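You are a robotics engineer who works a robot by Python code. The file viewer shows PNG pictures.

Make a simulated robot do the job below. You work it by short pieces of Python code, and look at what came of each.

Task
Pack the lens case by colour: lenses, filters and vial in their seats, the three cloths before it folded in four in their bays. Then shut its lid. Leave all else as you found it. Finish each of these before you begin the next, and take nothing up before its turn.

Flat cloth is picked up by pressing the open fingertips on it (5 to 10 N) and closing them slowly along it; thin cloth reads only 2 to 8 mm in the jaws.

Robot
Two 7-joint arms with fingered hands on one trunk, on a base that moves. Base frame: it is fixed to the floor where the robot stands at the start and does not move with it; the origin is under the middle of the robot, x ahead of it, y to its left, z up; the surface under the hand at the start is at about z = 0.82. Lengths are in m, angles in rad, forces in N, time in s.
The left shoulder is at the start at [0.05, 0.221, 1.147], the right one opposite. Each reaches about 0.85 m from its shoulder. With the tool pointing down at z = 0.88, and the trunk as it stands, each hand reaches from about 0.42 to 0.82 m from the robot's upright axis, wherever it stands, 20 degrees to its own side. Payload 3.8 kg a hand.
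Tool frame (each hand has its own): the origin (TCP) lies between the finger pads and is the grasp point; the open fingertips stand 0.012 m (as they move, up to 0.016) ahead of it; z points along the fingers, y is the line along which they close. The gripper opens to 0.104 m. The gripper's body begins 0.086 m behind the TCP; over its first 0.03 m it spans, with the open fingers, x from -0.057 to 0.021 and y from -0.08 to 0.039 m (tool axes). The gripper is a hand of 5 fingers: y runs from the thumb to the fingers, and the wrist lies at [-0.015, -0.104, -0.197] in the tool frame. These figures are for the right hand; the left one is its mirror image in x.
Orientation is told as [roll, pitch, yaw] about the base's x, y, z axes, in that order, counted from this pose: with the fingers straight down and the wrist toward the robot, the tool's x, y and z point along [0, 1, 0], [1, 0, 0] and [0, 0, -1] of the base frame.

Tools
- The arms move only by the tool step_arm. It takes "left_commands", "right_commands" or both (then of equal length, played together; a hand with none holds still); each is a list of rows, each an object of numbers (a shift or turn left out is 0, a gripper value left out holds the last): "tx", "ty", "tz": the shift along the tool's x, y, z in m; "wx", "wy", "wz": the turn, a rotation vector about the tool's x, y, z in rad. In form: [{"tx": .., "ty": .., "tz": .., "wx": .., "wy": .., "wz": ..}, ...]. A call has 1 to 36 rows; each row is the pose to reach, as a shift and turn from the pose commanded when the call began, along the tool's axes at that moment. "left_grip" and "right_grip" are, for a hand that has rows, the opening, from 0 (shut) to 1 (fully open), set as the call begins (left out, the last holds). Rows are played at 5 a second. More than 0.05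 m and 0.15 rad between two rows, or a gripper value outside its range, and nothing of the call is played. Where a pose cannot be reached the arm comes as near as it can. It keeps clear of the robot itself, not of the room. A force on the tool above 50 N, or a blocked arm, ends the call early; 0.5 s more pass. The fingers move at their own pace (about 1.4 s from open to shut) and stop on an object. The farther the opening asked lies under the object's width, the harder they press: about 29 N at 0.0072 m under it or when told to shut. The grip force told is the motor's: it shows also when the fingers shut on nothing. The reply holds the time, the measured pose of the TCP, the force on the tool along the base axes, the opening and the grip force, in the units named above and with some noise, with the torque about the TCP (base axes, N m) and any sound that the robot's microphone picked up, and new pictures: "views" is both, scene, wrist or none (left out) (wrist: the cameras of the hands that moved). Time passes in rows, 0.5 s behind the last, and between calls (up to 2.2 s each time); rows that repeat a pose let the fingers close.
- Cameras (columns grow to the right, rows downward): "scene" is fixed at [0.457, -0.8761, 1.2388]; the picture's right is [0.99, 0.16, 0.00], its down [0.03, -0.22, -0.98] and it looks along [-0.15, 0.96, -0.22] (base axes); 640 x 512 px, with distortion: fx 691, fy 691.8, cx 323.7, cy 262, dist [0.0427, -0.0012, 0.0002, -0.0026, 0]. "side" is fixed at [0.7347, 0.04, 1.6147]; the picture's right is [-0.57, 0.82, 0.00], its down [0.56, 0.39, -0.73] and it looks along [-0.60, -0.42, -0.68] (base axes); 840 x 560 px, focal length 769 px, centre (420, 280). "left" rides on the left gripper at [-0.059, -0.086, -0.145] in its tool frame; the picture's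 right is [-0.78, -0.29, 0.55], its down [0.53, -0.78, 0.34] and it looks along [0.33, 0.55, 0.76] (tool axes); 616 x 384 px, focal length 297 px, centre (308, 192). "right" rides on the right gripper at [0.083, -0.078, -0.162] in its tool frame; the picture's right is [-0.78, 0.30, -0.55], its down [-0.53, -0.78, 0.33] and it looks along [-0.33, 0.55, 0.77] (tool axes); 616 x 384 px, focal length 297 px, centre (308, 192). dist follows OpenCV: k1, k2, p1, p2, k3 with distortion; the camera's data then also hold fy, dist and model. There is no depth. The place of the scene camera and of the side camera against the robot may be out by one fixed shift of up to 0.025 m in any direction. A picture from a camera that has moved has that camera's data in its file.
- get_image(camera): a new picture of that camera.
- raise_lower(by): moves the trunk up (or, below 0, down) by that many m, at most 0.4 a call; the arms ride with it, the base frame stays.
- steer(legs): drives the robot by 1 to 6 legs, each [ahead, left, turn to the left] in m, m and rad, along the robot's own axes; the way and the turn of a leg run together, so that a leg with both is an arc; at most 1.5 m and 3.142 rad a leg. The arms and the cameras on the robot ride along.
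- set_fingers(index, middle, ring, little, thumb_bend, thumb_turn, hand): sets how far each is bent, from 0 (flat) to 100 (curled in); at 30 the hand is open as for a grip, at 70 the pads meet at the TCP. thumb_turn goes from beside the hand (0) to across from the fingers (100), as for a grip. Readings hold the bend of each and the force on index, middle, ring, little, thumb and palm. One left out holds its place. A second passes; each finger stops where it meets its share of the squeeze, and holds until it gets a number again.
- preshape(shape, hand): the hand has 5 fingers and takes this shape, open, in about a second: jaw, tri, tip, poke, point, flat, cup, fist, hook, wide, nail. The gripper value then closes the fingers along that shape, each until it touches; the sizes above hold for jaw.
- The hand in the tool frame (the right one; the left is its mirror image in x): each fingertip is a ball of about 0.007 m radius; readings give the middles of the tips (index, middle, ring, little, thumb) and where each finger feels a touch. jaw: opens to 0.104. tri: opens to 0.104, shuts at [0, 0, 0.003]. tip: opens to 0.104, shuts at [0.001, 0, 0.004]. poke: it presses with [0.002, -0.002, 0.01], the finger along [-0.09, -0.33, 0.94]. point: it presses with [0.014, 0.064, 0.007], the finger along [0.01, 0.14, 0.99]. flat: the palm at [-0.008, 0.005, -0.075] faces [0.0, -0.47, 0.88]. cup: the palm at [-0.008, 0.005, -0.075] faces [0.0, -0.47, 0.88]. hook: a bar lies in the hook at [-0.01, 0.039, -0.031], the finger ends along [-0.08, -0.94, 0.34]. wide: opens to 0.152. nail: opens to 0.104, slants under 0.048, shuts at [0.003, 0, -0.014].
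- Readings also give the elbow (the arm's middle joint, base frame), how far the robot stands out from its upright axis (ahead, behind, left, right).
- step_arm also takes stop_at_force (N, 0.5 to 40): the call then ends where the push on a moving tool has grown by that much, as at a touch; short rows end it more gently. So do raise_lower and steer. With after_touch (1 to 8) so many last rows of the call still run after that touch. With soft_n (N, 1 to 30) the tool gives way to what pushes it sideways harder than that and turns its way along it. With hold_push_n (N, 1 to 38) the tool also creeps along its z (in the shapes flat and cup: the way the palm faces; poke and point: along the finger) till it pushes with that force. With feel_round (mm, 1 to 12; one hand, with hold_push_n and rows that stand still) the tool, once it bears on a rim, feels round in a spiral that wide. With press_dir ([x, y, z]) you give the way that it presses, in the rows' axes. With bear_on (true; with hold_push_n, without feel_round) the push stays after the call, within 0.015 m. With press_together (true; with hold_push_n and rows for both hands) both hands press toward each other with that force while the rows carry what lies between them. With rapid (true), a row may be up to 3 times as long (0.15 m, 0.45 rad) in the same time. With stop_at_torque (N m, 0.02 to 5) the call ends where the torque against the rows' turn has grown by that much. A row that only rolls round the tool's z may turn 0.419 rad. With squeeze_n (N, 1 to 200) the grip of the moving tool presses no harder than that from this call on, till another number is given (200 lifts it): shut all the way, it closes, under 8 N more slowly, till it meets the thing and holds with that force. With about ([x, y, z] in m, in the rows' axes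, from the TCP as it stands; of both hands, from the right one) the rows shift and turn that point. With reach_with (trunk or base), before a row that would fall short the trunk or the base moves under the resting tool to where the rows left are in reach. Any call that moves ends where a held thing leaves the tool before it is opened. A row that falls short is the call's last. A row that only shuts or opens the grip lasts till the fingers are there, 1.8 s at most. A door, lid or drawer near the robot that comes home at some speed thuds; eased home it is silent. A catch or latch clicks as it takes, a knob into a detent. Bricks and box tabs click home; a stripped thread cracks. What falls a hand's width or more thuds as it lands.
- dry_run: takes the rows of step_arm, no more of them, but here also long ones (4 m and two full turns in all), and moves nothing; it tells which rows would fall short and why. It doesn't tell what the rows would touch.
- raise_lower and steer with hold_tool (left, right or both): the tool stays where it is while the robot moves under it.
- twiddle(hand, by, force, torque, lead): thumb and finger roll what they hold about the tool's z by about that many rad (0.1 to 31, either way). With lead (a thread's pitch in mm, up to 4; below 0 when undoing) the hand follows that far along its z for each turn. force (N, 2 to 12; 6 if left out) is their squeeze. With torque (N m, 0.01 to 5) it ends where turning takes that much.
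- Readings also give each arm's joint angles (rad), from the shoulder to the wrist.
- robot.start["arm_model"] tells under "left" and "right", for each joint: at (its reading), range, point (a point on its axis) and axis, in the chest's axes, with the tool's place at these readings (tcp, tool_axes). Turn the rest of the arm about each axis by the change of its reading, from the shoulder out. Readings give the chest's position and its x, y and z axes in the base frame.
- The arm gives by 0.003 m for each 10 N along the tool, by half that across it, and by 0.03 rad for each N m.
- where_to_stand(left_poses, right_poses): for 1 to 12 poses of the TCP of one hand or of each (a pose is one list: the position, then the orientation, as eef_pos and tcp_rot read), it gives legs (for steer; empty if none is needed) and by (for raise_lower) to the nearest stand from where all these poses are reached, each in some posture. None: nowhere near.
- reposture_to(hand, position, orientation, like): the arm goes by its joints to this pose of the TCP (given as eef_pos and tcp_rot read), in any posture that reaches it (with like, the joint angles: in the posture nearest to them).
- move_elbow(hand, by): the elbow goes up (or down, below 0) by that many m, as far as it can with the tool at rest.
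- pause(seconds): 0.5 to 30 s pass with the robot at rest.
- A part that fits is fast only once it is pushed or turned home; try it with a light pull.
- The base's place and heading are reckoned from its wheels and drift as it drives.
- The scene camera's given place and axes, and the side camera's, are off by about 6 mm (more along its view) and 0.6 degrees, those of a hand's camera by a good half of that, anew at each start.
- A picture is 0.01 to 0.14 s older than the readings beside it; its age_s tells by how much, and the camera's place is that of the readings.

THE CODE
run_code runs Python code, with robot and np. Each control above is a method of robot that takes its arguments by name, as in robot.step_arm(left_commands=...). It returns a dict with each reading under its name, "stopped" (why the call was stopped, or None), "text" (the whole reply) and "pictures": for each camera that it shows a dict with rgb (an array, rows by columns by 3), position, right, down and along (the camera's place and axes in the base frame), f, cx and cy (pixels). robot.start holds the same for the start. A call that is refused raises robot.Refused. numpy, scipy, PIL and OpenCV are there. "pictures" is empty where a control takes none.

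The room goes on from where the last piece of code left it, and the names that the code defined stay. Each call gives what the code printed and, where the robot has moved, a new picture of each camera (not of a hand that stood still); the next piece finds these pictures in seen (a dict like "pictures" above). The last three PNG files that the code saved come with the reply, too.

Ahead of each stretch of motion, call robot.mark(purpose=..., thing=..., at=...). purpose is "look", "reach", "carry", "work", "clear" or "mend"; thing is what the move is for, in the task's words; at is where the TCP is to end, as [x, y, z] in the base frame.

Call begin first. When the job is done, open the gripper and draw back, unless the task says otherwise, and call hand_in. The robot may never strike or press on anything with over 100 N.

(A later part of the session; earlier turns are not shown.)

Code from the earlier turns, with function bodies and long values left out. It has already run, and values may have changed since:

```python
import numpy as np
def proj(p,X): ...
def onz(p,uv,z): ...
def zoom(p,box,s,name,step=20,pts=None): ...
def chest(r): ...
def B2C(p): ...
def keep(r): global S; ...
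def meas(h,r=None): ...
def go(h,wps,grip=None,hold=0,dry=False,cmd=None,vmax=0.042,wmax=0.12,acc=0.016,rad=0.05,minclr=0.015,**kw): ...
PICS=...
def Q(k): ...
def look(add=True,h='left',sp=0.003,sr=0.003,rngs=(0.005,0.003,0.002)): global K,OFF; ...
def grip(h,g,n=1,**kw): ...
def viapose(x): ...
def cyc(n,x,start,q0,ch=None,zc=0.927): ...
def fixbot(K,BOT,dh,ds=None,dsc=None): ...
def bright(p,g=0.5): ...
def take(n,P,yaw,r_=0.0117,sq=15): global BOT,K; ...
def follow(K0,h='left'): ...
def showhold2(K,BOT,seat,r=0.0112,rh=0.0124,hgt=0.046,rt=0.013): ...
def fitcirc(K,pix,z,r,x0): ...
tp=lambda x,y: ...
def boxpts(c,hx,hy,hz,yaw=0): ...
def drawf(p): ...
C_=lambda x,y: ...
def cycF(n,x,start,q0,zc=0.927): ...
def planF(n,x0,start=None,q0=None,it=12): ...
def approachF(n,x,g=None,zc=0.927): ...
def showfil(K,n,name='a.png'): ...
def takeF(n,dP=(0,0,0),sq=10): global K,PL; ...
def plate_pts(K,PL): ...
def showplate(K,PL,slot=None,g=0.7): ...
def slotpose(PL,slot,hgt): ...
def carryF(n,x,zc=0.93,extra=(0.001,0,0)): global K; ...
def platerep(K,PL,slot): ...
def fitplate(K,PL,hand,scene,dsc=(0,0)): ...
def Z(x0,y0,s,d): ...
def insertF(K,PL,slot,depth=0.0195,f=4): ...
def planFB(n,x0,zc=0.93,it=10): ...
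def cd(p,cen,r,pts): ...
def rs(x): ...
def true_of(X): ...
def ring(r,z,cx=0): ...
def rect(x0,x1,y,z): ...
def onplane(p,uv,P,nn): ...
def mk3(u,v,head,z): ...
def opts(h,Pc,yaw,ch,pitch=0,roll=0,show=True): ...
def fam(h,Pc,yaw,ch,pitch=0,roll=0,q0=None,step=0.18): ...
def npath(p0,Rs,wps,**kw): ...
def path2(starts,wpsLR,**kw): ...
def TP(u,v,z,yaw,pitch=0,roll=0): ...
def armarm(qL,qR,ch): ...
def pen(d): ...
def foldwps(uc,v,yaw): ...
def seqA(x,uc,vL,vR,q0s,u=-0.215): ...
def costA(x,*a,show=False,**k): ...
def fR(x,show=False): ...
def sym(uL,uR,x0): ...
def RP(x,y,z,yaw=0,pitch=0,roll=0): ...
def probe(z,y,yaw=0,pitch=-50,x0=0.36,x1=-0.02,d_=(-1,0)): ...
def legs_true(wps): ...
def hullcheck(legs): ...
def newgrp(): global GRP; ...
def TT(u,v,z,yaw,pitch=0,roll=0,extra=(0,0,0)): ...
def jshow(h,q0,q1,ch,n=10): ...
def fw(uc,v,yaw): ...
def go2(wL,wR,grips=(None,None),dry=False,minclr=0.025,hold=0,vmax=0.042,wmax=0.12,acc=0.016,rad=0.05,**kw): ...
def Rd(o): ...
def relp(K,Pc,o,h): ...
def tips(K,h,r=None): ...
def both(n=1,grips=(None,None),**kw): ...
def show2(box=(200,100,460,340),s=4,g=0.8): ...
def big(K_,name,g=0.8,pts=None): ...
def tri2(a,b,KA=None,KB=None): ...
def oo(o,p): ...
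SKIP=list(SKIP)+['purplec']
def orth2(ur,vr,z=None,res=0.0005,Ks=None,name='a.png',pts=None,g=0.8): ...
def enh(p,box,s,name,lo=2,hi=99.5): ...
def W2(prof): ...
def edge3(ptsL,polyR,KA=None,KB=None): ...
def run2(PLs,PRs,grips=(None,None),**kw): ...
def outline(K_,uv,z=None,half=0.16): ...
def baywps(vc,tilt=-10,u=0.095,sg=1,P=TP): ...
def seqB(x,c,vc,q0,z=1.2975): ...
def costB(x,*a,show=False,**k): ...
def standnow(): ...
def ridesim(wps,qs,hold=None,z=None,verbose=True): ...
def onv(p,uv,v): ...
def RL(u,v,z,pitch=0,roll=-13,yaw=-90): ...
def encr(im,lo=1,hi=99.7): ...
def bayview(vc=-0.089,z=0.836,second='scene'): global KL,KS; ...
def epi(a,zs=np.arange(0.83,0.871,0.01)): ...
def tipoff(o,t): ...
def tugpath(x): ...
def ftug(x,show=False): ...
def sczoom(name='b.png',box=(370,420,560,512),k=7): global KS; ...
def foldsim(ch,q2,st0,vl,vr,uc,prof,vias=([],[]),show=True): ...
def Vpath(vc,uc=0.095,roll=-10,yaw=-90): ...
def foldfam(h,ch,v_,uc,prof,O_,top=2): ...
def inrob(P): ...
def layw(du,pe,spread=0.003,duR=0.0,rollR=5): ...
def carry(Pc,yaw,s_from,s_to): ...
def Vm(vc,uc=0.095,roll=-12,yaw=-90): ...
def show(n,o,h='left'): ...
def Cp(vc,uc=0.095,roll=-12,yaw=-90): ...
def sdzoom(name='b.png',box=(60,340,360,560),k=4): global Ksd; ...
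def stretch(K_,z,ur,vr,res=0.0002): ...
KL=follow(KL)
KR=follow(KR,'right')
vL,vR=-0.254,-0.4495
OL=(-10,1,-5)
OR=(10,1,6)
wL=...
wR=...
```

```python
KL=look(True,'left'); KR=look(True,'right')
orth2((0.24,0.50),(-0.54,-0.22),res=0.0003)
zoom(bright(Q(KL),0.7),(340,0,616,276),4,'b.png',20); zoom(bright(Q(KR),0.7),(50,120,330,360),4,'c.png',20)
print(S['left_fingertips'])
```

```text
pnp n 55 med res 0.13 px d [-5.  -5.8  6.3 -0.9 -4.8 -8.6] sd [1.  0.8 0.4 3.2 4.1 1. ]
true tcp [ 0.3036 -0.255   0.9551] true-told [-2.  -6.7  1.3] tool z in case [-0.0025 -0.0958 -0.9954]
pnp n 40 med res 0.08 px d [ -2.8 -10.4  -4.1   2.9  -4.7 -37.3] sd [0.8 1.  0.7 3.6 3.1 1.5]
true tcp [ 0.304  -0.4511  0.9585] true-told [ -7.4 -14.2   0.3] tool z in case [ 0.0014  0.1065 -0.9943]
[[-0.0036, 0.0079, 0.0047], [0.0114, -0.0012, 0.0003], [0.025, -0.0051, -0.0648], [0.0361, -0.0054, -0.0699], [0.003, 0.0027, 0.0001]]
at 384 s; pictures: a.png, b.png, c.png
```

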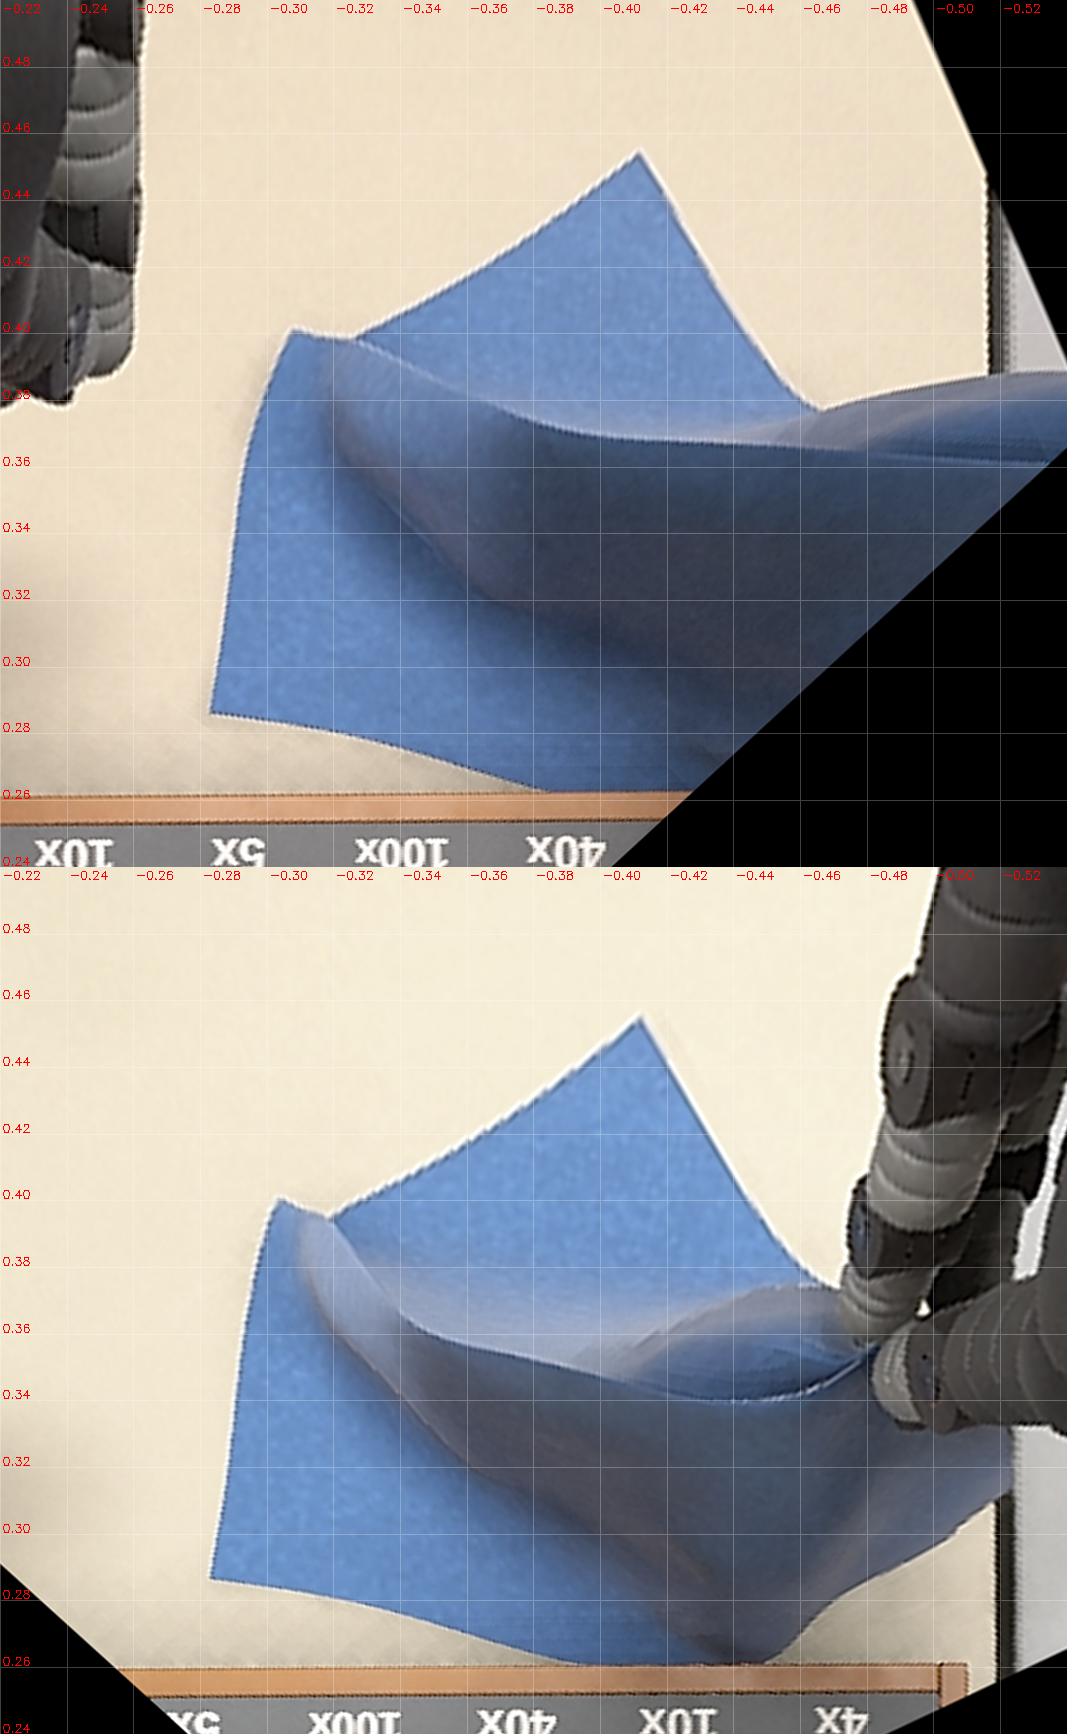

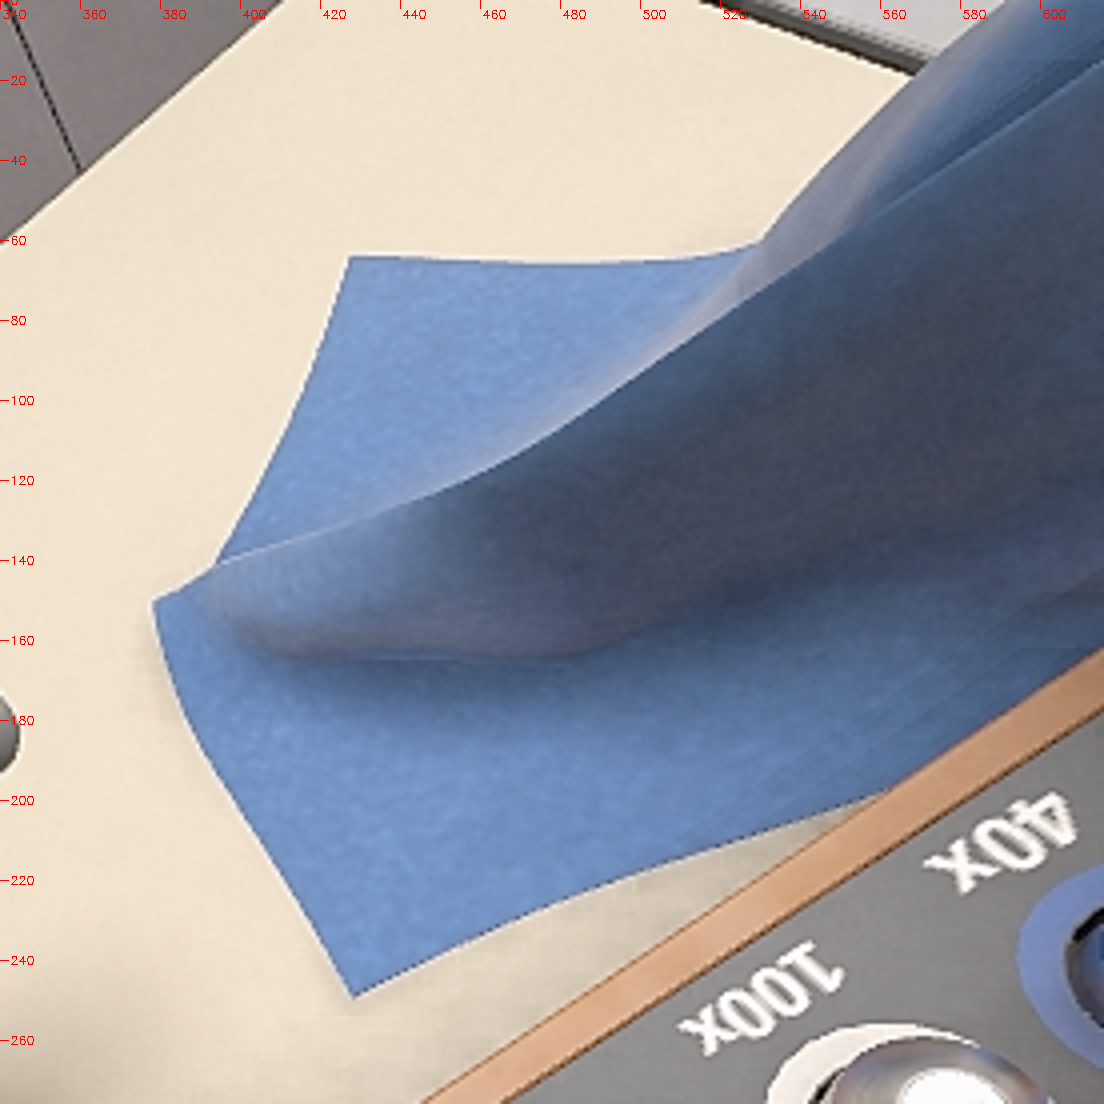

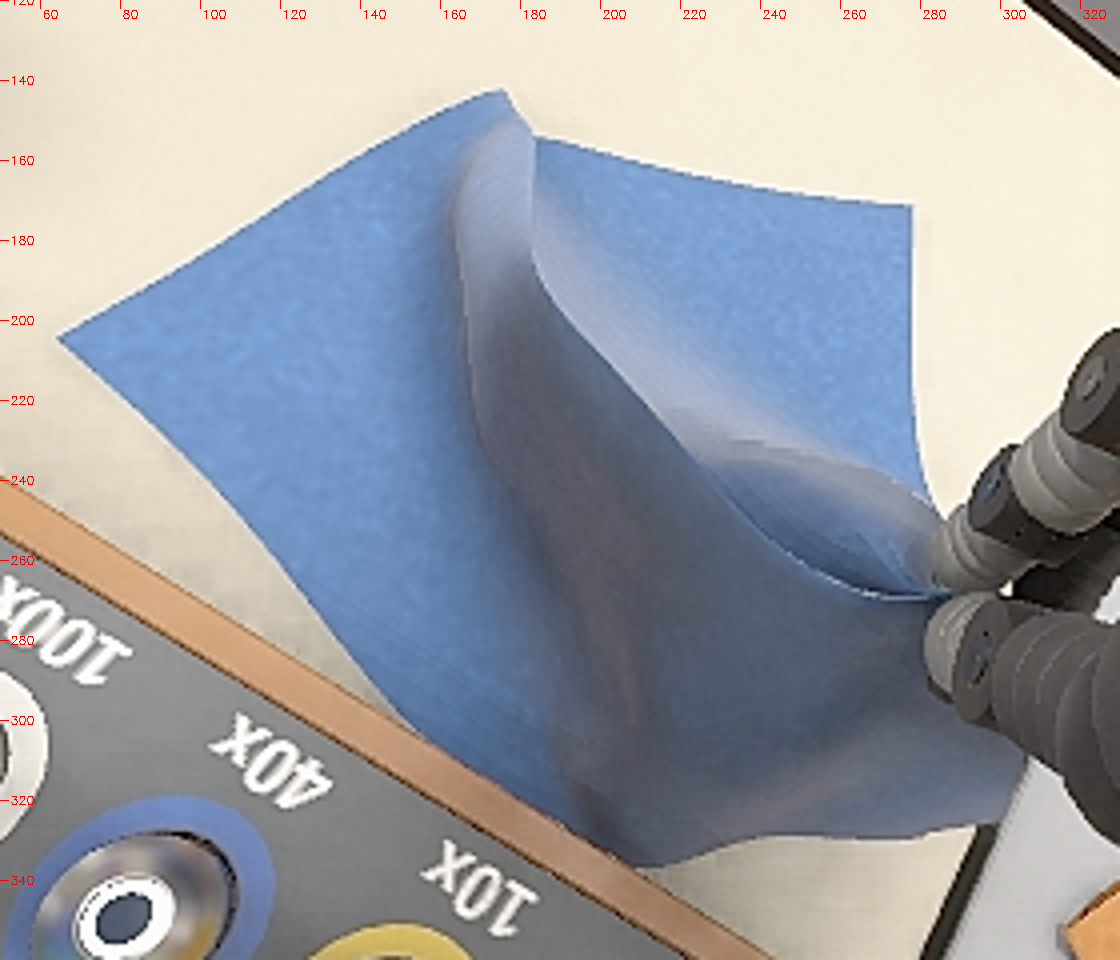

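```python
print(tri2((378.3,150),(176,142.3),KL,KR)); 
for a in [(400,147),(420,146),(440,142)]:
    print(a,[(round(z,3),np.round(proj(Q(KR),onz(Q(KL),a,z)[None])[0],0).tolist(),np.round(B2C(onz(Q(KL),a,z))[:2],3).tolist()) for z in (0.83,0.84,0.85,0.86)])
OLm=(-19,2,-3); ORm=(8,1,6)
for Pr in ([0.34,-0.495,0.92],[0.35,-0.505,0.905]):
    wL=[relp(KL,[0.36,-0.29,0.93],OLm,'left'),relp(KL,[0.385,-0.322,0.885],OLm,'left'),relp(KL,[0.385,-0.322,0.836],OLm,'left')]; wR=[relp(KR,Pr,ORm,'right')]
    o=go2(wL,wR,dry=True,vmax=0.03,acc=0.012)
```

```text
(array([ 0.3952, -0.3069,  0.8308]), 0.2)
(400, 147) [(0.83, [182.0, 161.0], [0.382, -0.325]), (0.84, [177.0, 159.0], [0.376, -0.323]), (0.85, [172.0, 156.0], [0.369, -0.321]), (0.86, [167.0, 154.0], [0.363, -0.319])]
(420, 146) [(0.83, [185.0, 177.0], [0.369, -0.339]), (0.84, [180.0, 175.0], [0.363, -0.336]), (0.85, [175.0, 173.0], [0.357, -0.334]), (0.86, [170.0, 170.0], [0.351, -0.331])]
(440, 142) [(0.83, [191.0, 193.0], [0.359, -0.354]), (0.84, [187.0, 190.0], [0.354, -0.351]), (0.85, [181.0, 188.0], [0.348, -0.348]), (0.86, [176.0, 186.0], [0.342, -0.345])]
left {'clr': 0.81, 'q6': 1.22, 'lim': 2.54, 'elb': 2.61, 'dq': 1.97, 'err': 1.49} rows 8 [ 1.34  0.23 -1.86  0.93  1.05 -0.55  0.86]
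right {'clr': 3.06, 'q6': 1.72, 'lim': 4.18, 'elb': 4.24, 'dq': 7.46, 'err': 1.5} rows 8 [ 1.3   0.71 -1.52  1.42  1.03 -0.77  0.7 ]
arm-arm 0.011 ['every row is in reach']
left {'clr': 0.81, 'q6': 1.22, 'lim': 2.54, 'elb': 2.61, 'dq': 1.97, 'err': 1.49} rows 8 [ 1.34  0.23 -1.86  0.93  1.05 -0.55  0.86]
right {'clr': 3.03, 'q6': 1.62, 'lim': 4.16, 'elb': 3.96, 'dq': 5.35, 'err': 1.5} rows 8 [ 1.28  0.69 -1.52  1.34  1.06 -0.73  0.64]
arm-arm 0.011 ['every row is in reach']
at 384 s; pictures: scene, side
```

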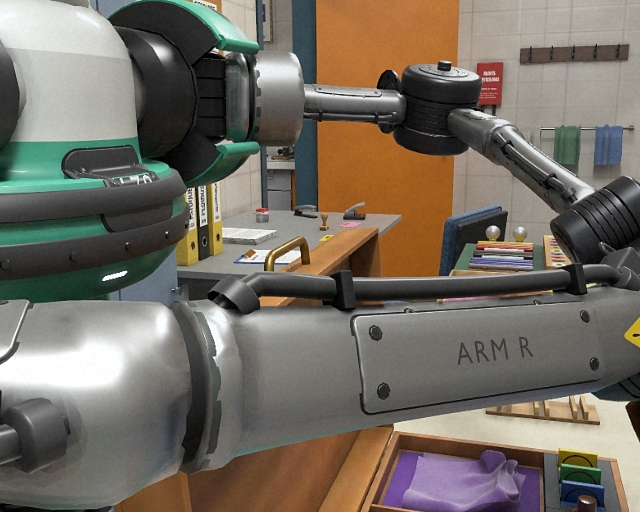

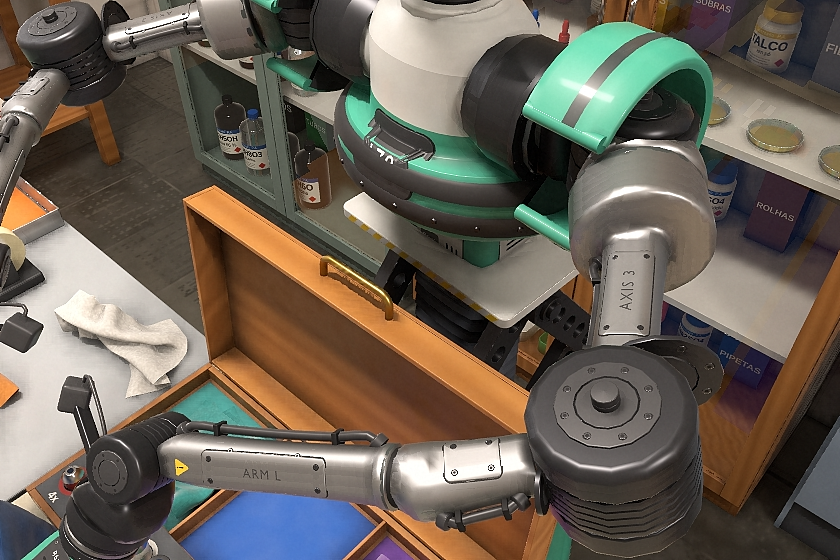

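```python
robot.mark(purpose='mend',thing='blue cloth',at=[float(x) for x in relp(KL,[0.39,-0.33,0.835],OLm,'left')[0]])
r=keep(robot.preshape(shape='jaw',hand='left'))
OLm=(-15,2,-4)
wL=[relp(KL,[0.36,-0.285,0.935],OLm,'left'),relp(KL,[0.385,-0.315,0.89],OLm,'left')]; wR=[relp(KR,[0.345,-0.49,0.93],ORm,'right'),relp(KR,[0.375,-0.517,0.893],ORm,'right')]
o=go2(wL,wR,dry=True,vmax=0.022,acc=0.01); print([round(armarm(a[3],b[3],chest(S)),3) for a,b in zip(*o)])
r=go2(wL,wR,grips=(0.4,None),vmax=0.022,acc=0.01,minclr=0.02)
KL=follow(KL); KR=follow(KR,'right'); orth2((0.24,0.50),(-0.56,-0.26),res=0.0003)
zoom(bright(Q(KL),0.7),(280,0,616,336),3,'b.png',20); zoom(bright(Q(KR),0.7),(0,40,340,380),3,'c.png',20)
```

```text
left {'clr': 1.29, 'q6': 1.5, 'lim': 2.91, 'elb': 3.21, 'dq': 3.04, 'err': 1.49} rows 8 [ 1.44  0.33 -1.83  1.11  1.02 -0.67  0.98]
right {'clr': 2.84, 'q6': 1.52, 'lim': 4.04, 'elb': 3.37, 'dq': 3.48, 'err': 1.49} rows 8 [ 1.27  0.61 -1.51  1.16  1.16 -0.68  0.5 ]
arm-arm 0.011 ['every row is in reach']
[np.float64(0.011), np.float64(0.014), np.float64(0.017), np.float64(0.019), np.float64(0.02), np.float64(0.02), np.float64(0.021), np.float64(0.021)]
t 387.1 stop None | uvz [ 0.3845 -0.3065  0.8874] rot [-0.078, -0.035, -0.37] F [-0.1, -0.8, 0.1] w 0.0416 g 0.1
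   q [1.438, 0.339, -1.829, 1.138, 1.002, -0.674, 0.998] elbow [ 0.064 -0.034  1.195] lid clr 0.057(12) chest [0.0991, -0.3337, 1.2553]
t 387.1 stop None | uvz [ 0.3844 -0.5002  0.8919] rot [0.106, -0.014, 0.045] F [-0.1, 0.1, 0.0] w 0.0 g 19.7
   q [1.281, 0.606, -1.527, 1.155, 1.175, -0.679, 0.49] elbow [-0.004 -0.686  1.17 ] lid clr 0.128(2) chest [0.0991, -0.3337, 1.2553]
at 387 s; pictures: scene, right, left, side, a.png, b.png, c.png
```

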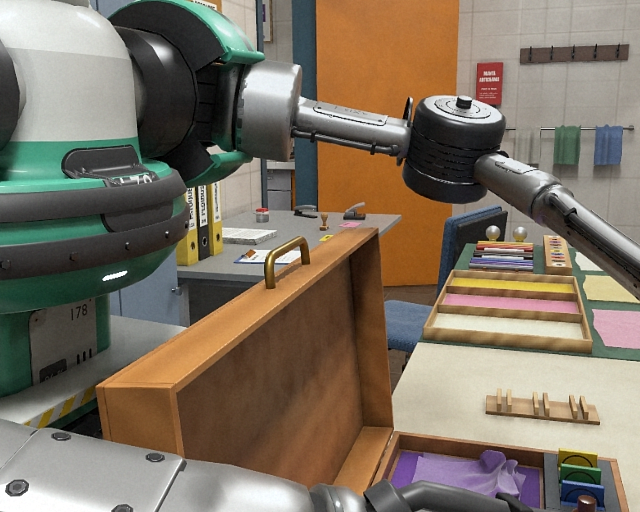

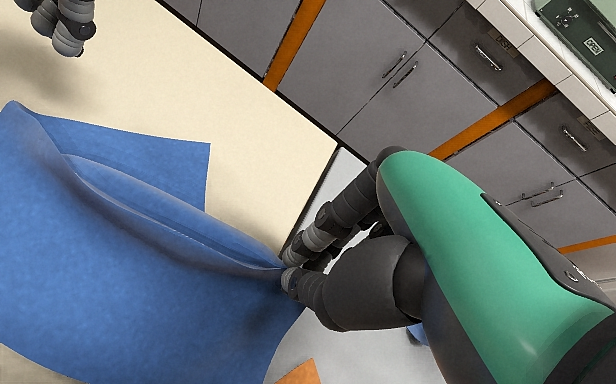

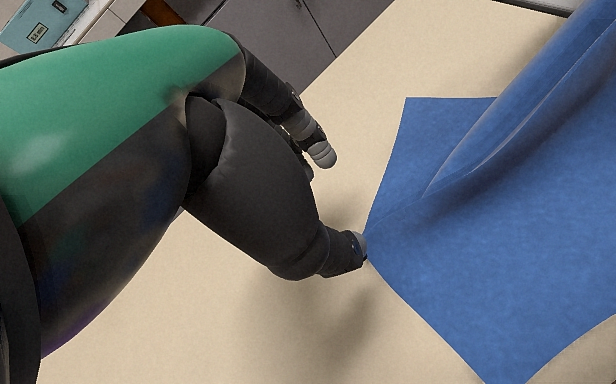

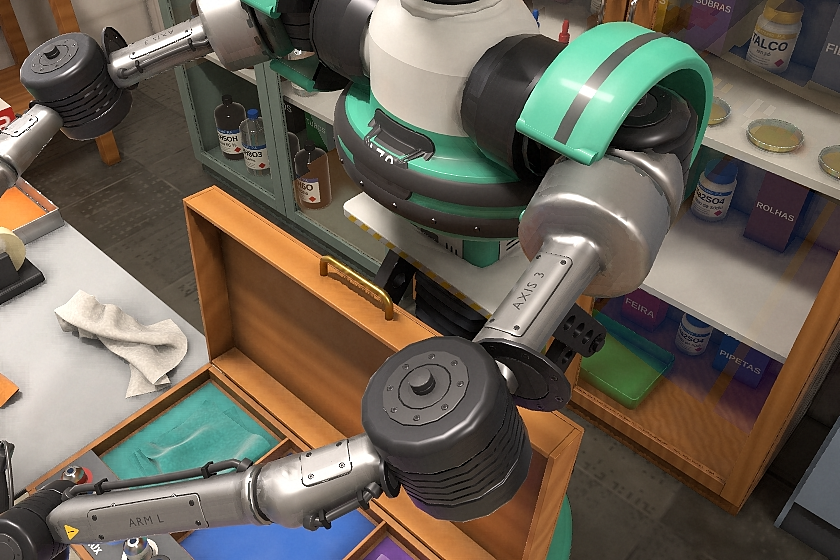

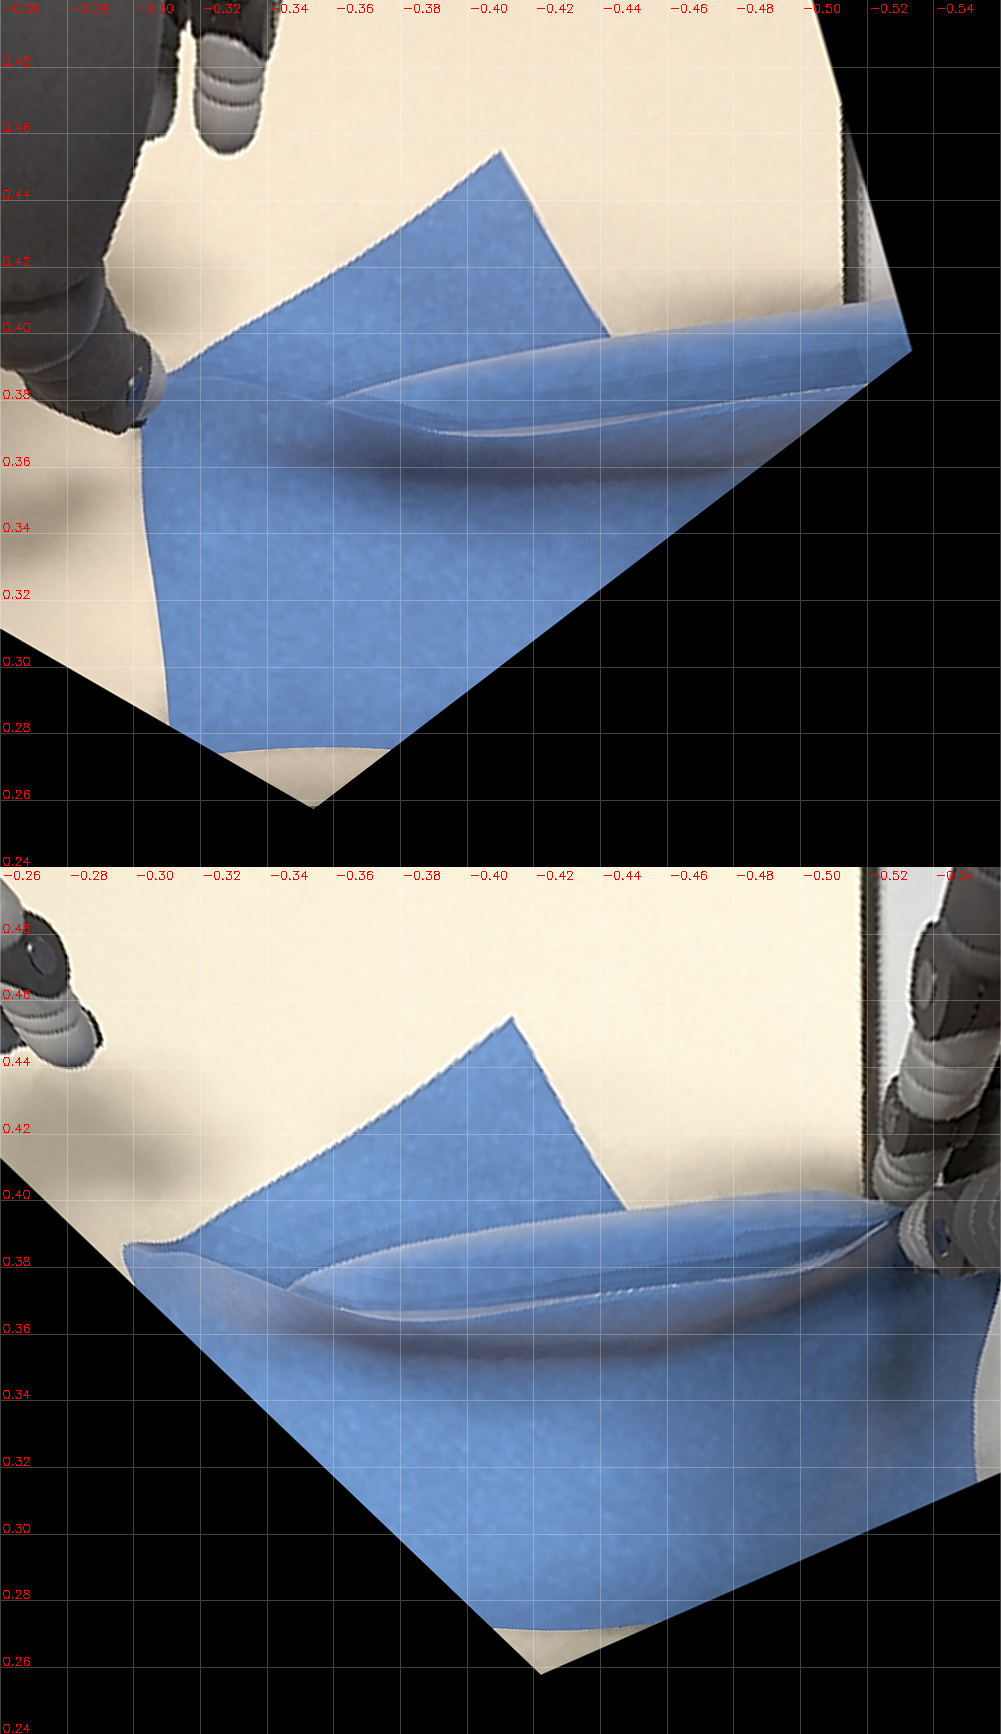

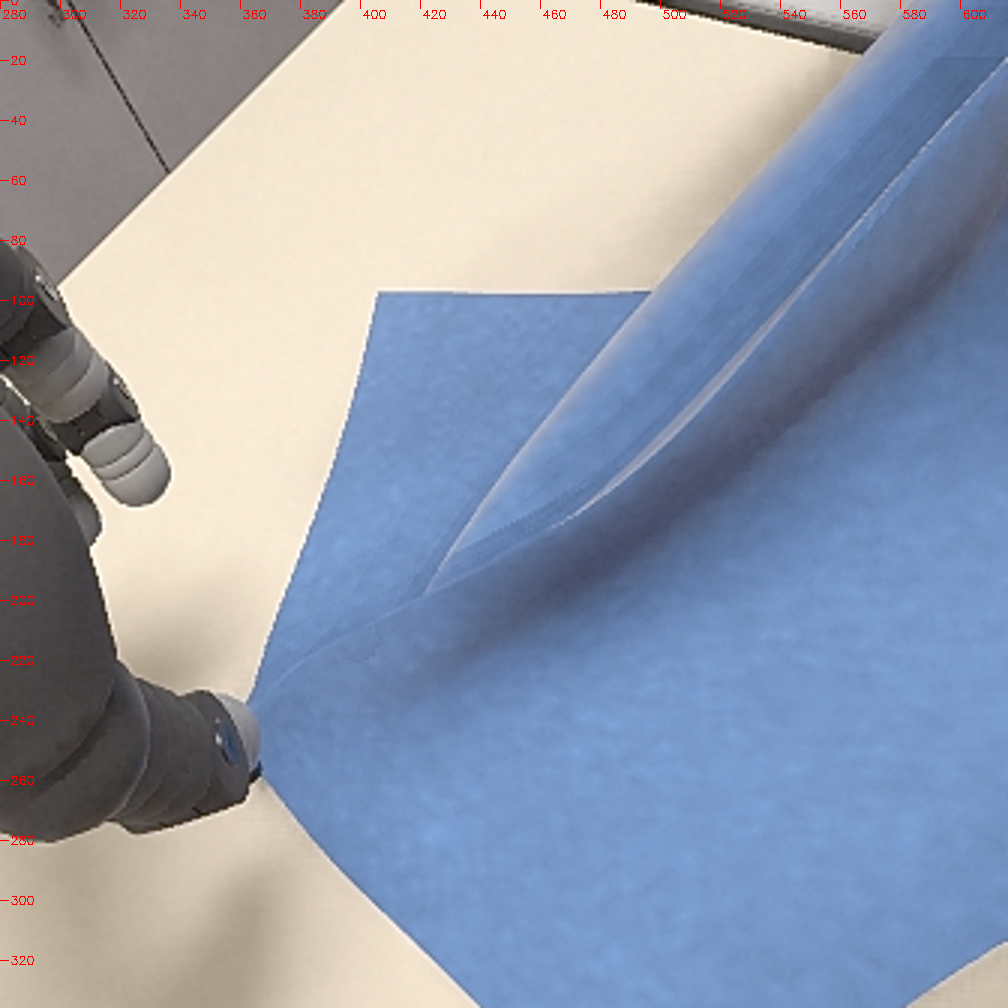

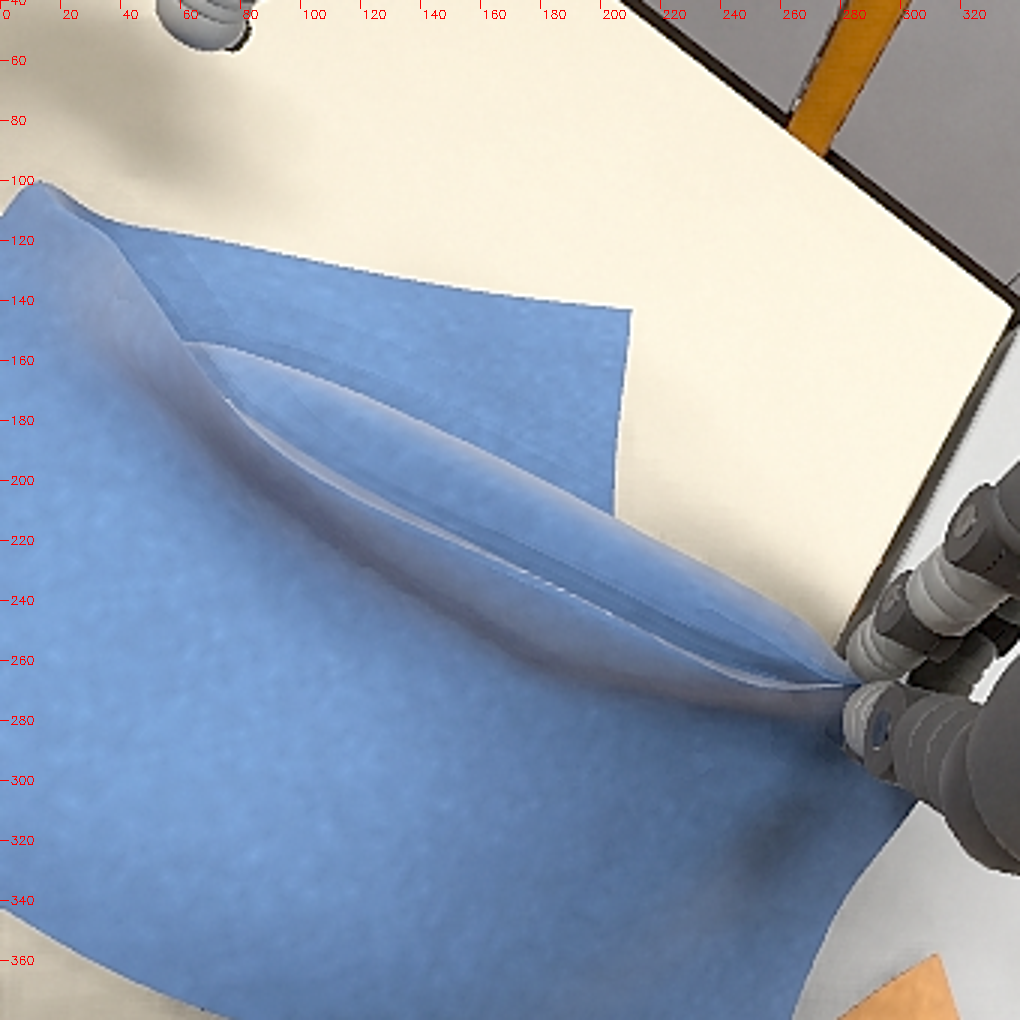

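```python
OLm=(-16,2,-4)
w=[relp(KL,[0.376,-0.332,0.865],OLm,'left'),relp(KL,[0.376,-0.333,0.835],OLm,'left')]
o=go('left',w,dry=True,vmax=0.022,acc=0.01,rad=0.02); print([round(armarm(a[3],np.array(S['right_joint angles']),chest(S)),3) for a in o])
```

```text
sim: n 5 min clr 0.035 (sph 12) row 4 max err 0.0000 q end [ 1.34  0.23 -1.85  0.98  0.95 -0.59  1.01] elbow end [ 0.061 -0.065  1.165]
every row is in reach
[np.float64(0.021), np.float64(0.022), np.float64(0.03), np.float64(0.041), np.float64(0.046)]
at 387 s; pictures: scene, side
```

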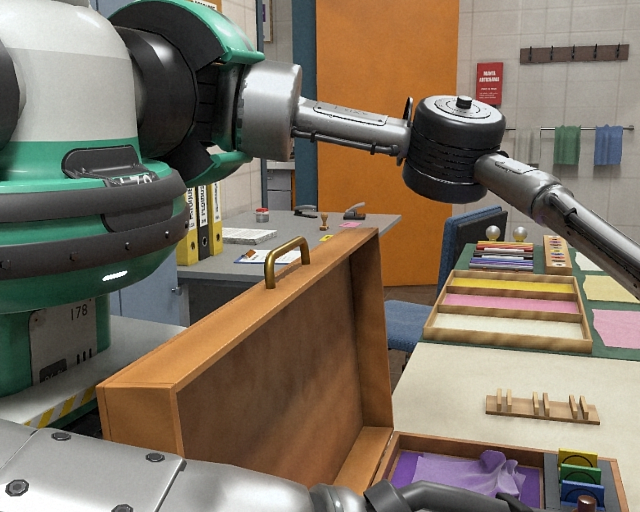

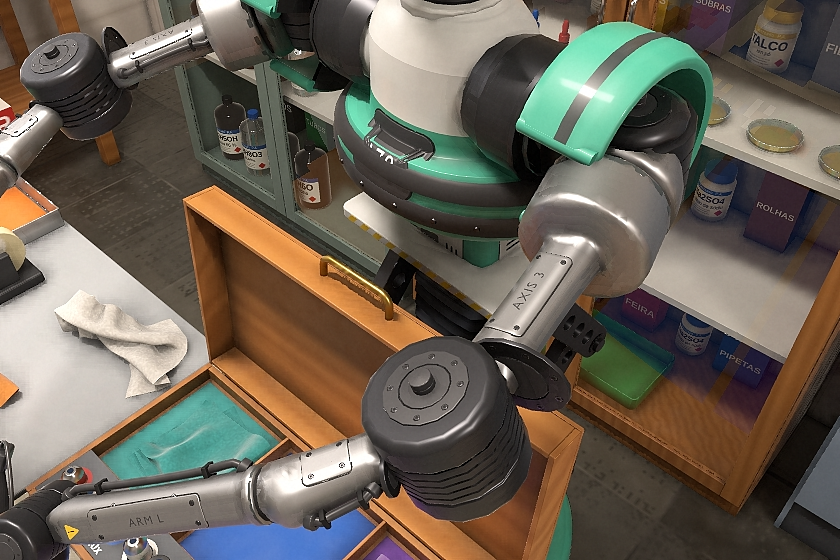

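```python
r=go('left',w,grip=0.28,vmax=0.022,acc=0.01,rad=0.02)
r=grip('left',0.28,3,hold_push_n=5)
r=grip('left',0,8,hold_push_n=5,squeeze_n=7)
KL=follow(KL); KR=follow(KR,'right'); print(B2C(KL['tool'][0]).round(4),B2C(KR['tool'][0]).round(4))
zoom(bright(Q(KL),0.7),(280,0,616,336),3,'b.png',20); zoom(bright(Q(KR),0.7),(0,40,340,380),3,'c.png',20)
```

```text
t 388.4 stop None | uvz [ 0.3783 -0.3255  0.8341] rot [-0.077, -0.032, -0.389] F [0.0, -0.7, 0.0] w 0.028 g 0.1
   q [1.328, 0.236, -1.831, 0.984, 0.946, -0.6, 0.997] elbow [ 0.06  -0.063  1.164] lid clr 0.034(12) chest [0.0989, -0.3337, 1.2553]
   sim q [ 1.337  0.23  -1.854  0.982  0.952 -0.591  1.014] rows 5
t 389.4 stop None | uvz [ 0.3784 -0.3264  0.8286] rot [-0.077, -0.033, -0.389] F [0.0, -0.6, 2.2] w 0.0283 g 0.1
   q [1.314, 0.223, -1.829, 0.962, 0.946, -0.59, 0.99] elbow [ 0.06  -0.067  1.16 ] lid clr 0.031(12) chest [0.0986, -0.3337, 1.2554]
   tips [[-0.0057, 0.0217, 0.0041], [0.0106, 0.0211, 0.0042], [0.0277, 0.0219, -0.0003], [0.0423, 0.0245, -0.012], [0.0004, -0.0215, 0.0025]] ff [0.0, 0.1, 0.0, 0.0, 0.0, 0.0]
t 392.1 stop None | uvz [ 0.3783 -0.327   0.8286] rot [-0.078, -0.033, -0.389] F [-0.2, -1.5, 4.8] w 0.0 g 7.0
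   q [1.314, 0.223, -1.829, 0.96, 0.944, -0.588, 0.99] elbow [ 0.059 -0.067  1.16 ] lid clr 0.030(12) chest [0.0984, -0.3337, 1.2553]
   tips [[-0.0058, 0.0041, 0.0038], [0.0111, 0.003, 0.0035], [0.028, -0.0004, -0.0003], [0.043, 0.0007, -0.0117], [-0.0001, -0.0102, 0.004]] ff [0.1, 0.1, 0.0, 0.0, 0.1, 0.0]
[ 0.3764 -0.3343  0.8303] [ 0.3744 -0.517   0.8928]
at 392 s; pictures: scene, left, side, b.png, c.png
```

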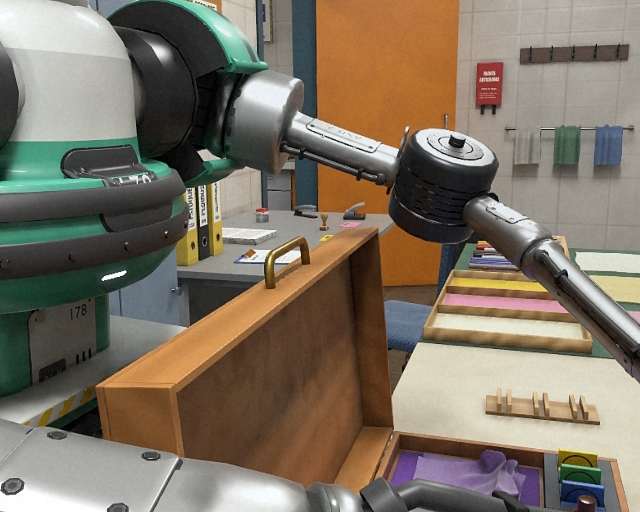

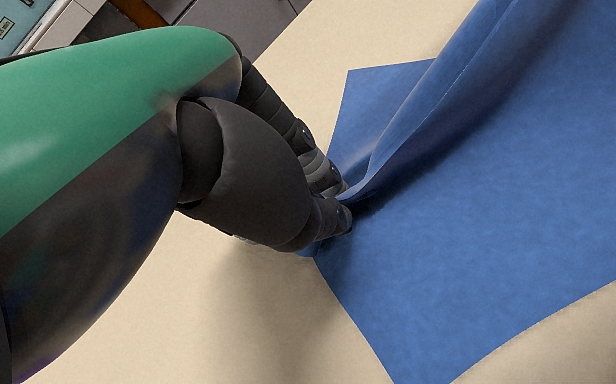

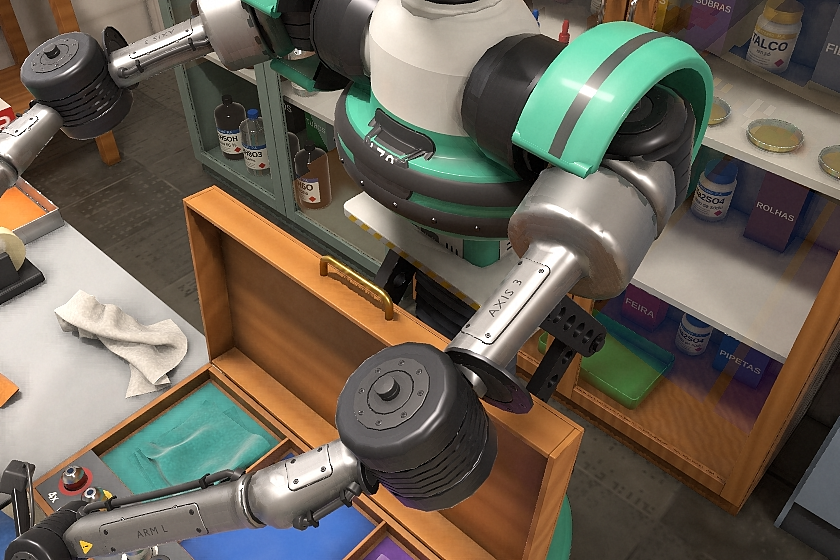

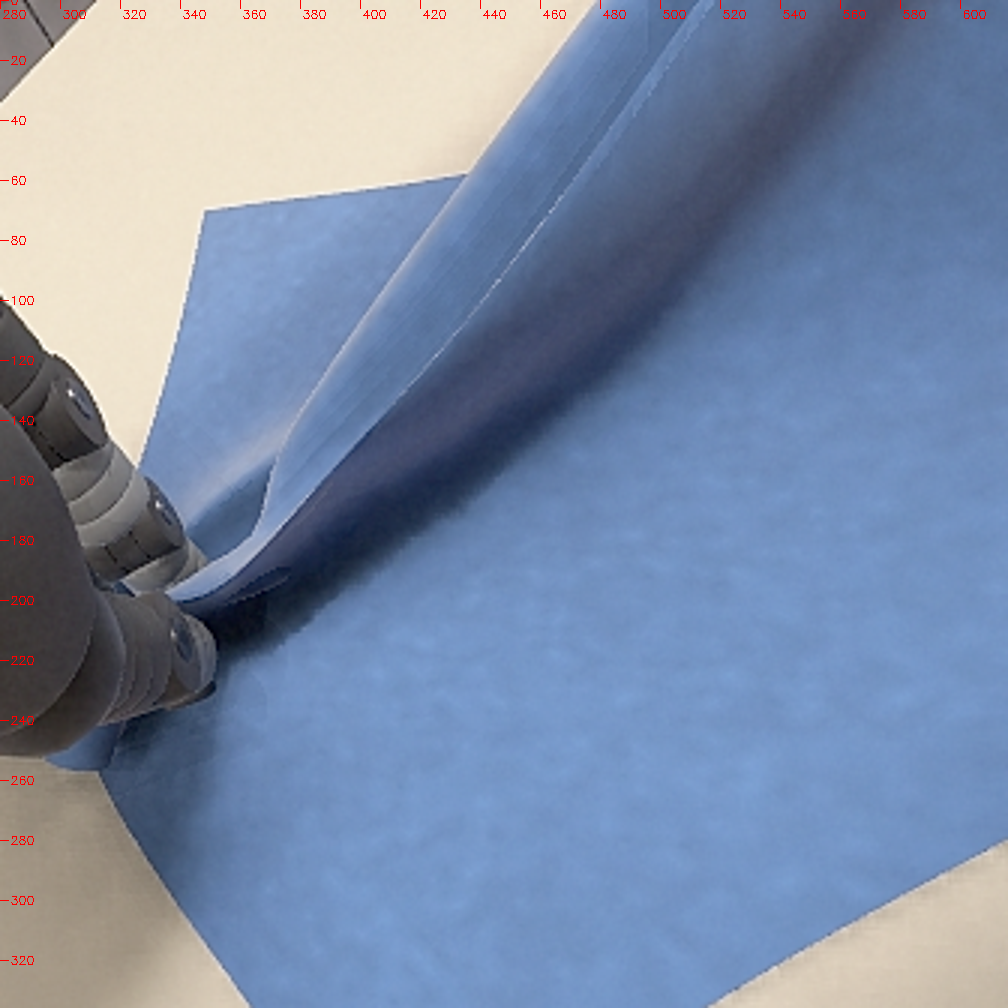

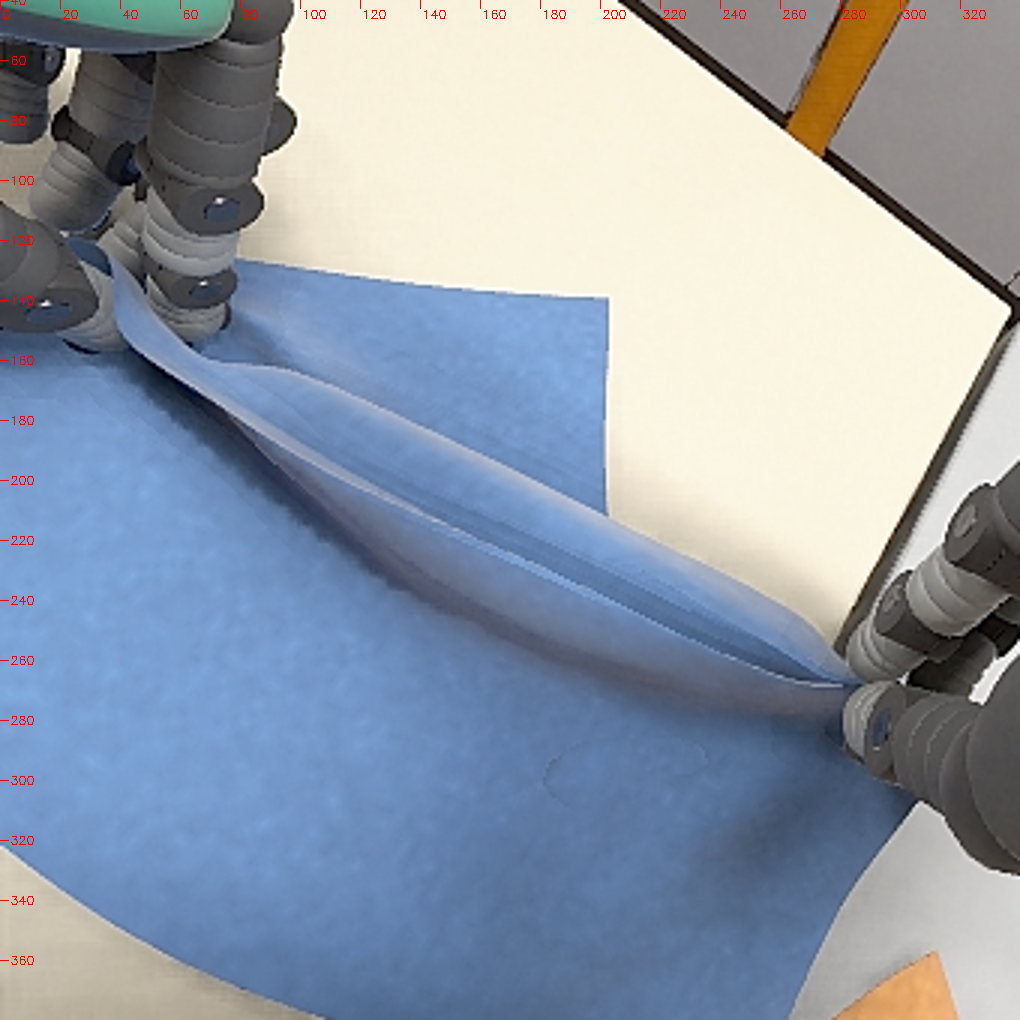

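```python
w=[relp(KL,[0.376,-0.3295,0.86],OLm,'left'),relp(KL,[0.375,-0.3255,0.893],(-14,1,-5),'left')]
o=go('left',w,dry=True,vmax=0.016,acc=0.006,rad=0.02); print([round(armarm(a[3],np.array(S['right_joint angles']),chest(S)),3) for a in o])
r=go('left',w,grip=0,vmax=0.016,acc=0.006,rad=0.02,squeeze_n=20); print(S['left_fingertips'],S['right_contact_force'])
KL=follow(KL); KR=follow(KR,'right')
```

```text
sim: n 7 min clr 0.031 (sph 12) row 0 max err 0.0000 q end [ 1.43  0.33 -1.79  1.15  1.   -0.72  1.02] elbow end [ 0.064 -0.037  1.193]
every row is in reach
[np.float64(0.049), np.float64(0.042), np.float64(0.033), np.float64(0.023), np.float64(0.015), np.float64(0.011), np.float64(0.01)]
t 393.9 stop None | uvz [ 0.3774 -0.3178  0.892 ] rot [-0.091, -0.018, -0.353] F [-0.2, -1.0, -0.1] w 0.0 g 20.4
   q [1.414, 0.333, -1.77, 1.155, 0.977, -0.733, 1.009] elbow [ 0.064 -0.036  1.19 ] lid clr 0.053(12) chest [0.099, -0.3337, 1.2553]
   sim q [ 1.426  0.328 -1.795  1.149  0.997 -0.719  1.016] rows 7
[[-0.0095, 0.0045, 0.0053], [0.0107, 0.0037, 0.0047], [0.028, -0.0004, -0.0003], [0.043, 0.0007, -0.0117], [-0.0004, -0.0057, 0.0033]] [0.2, 0.5, 0.1]
at 394 s; pictures: scene, left, side
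```

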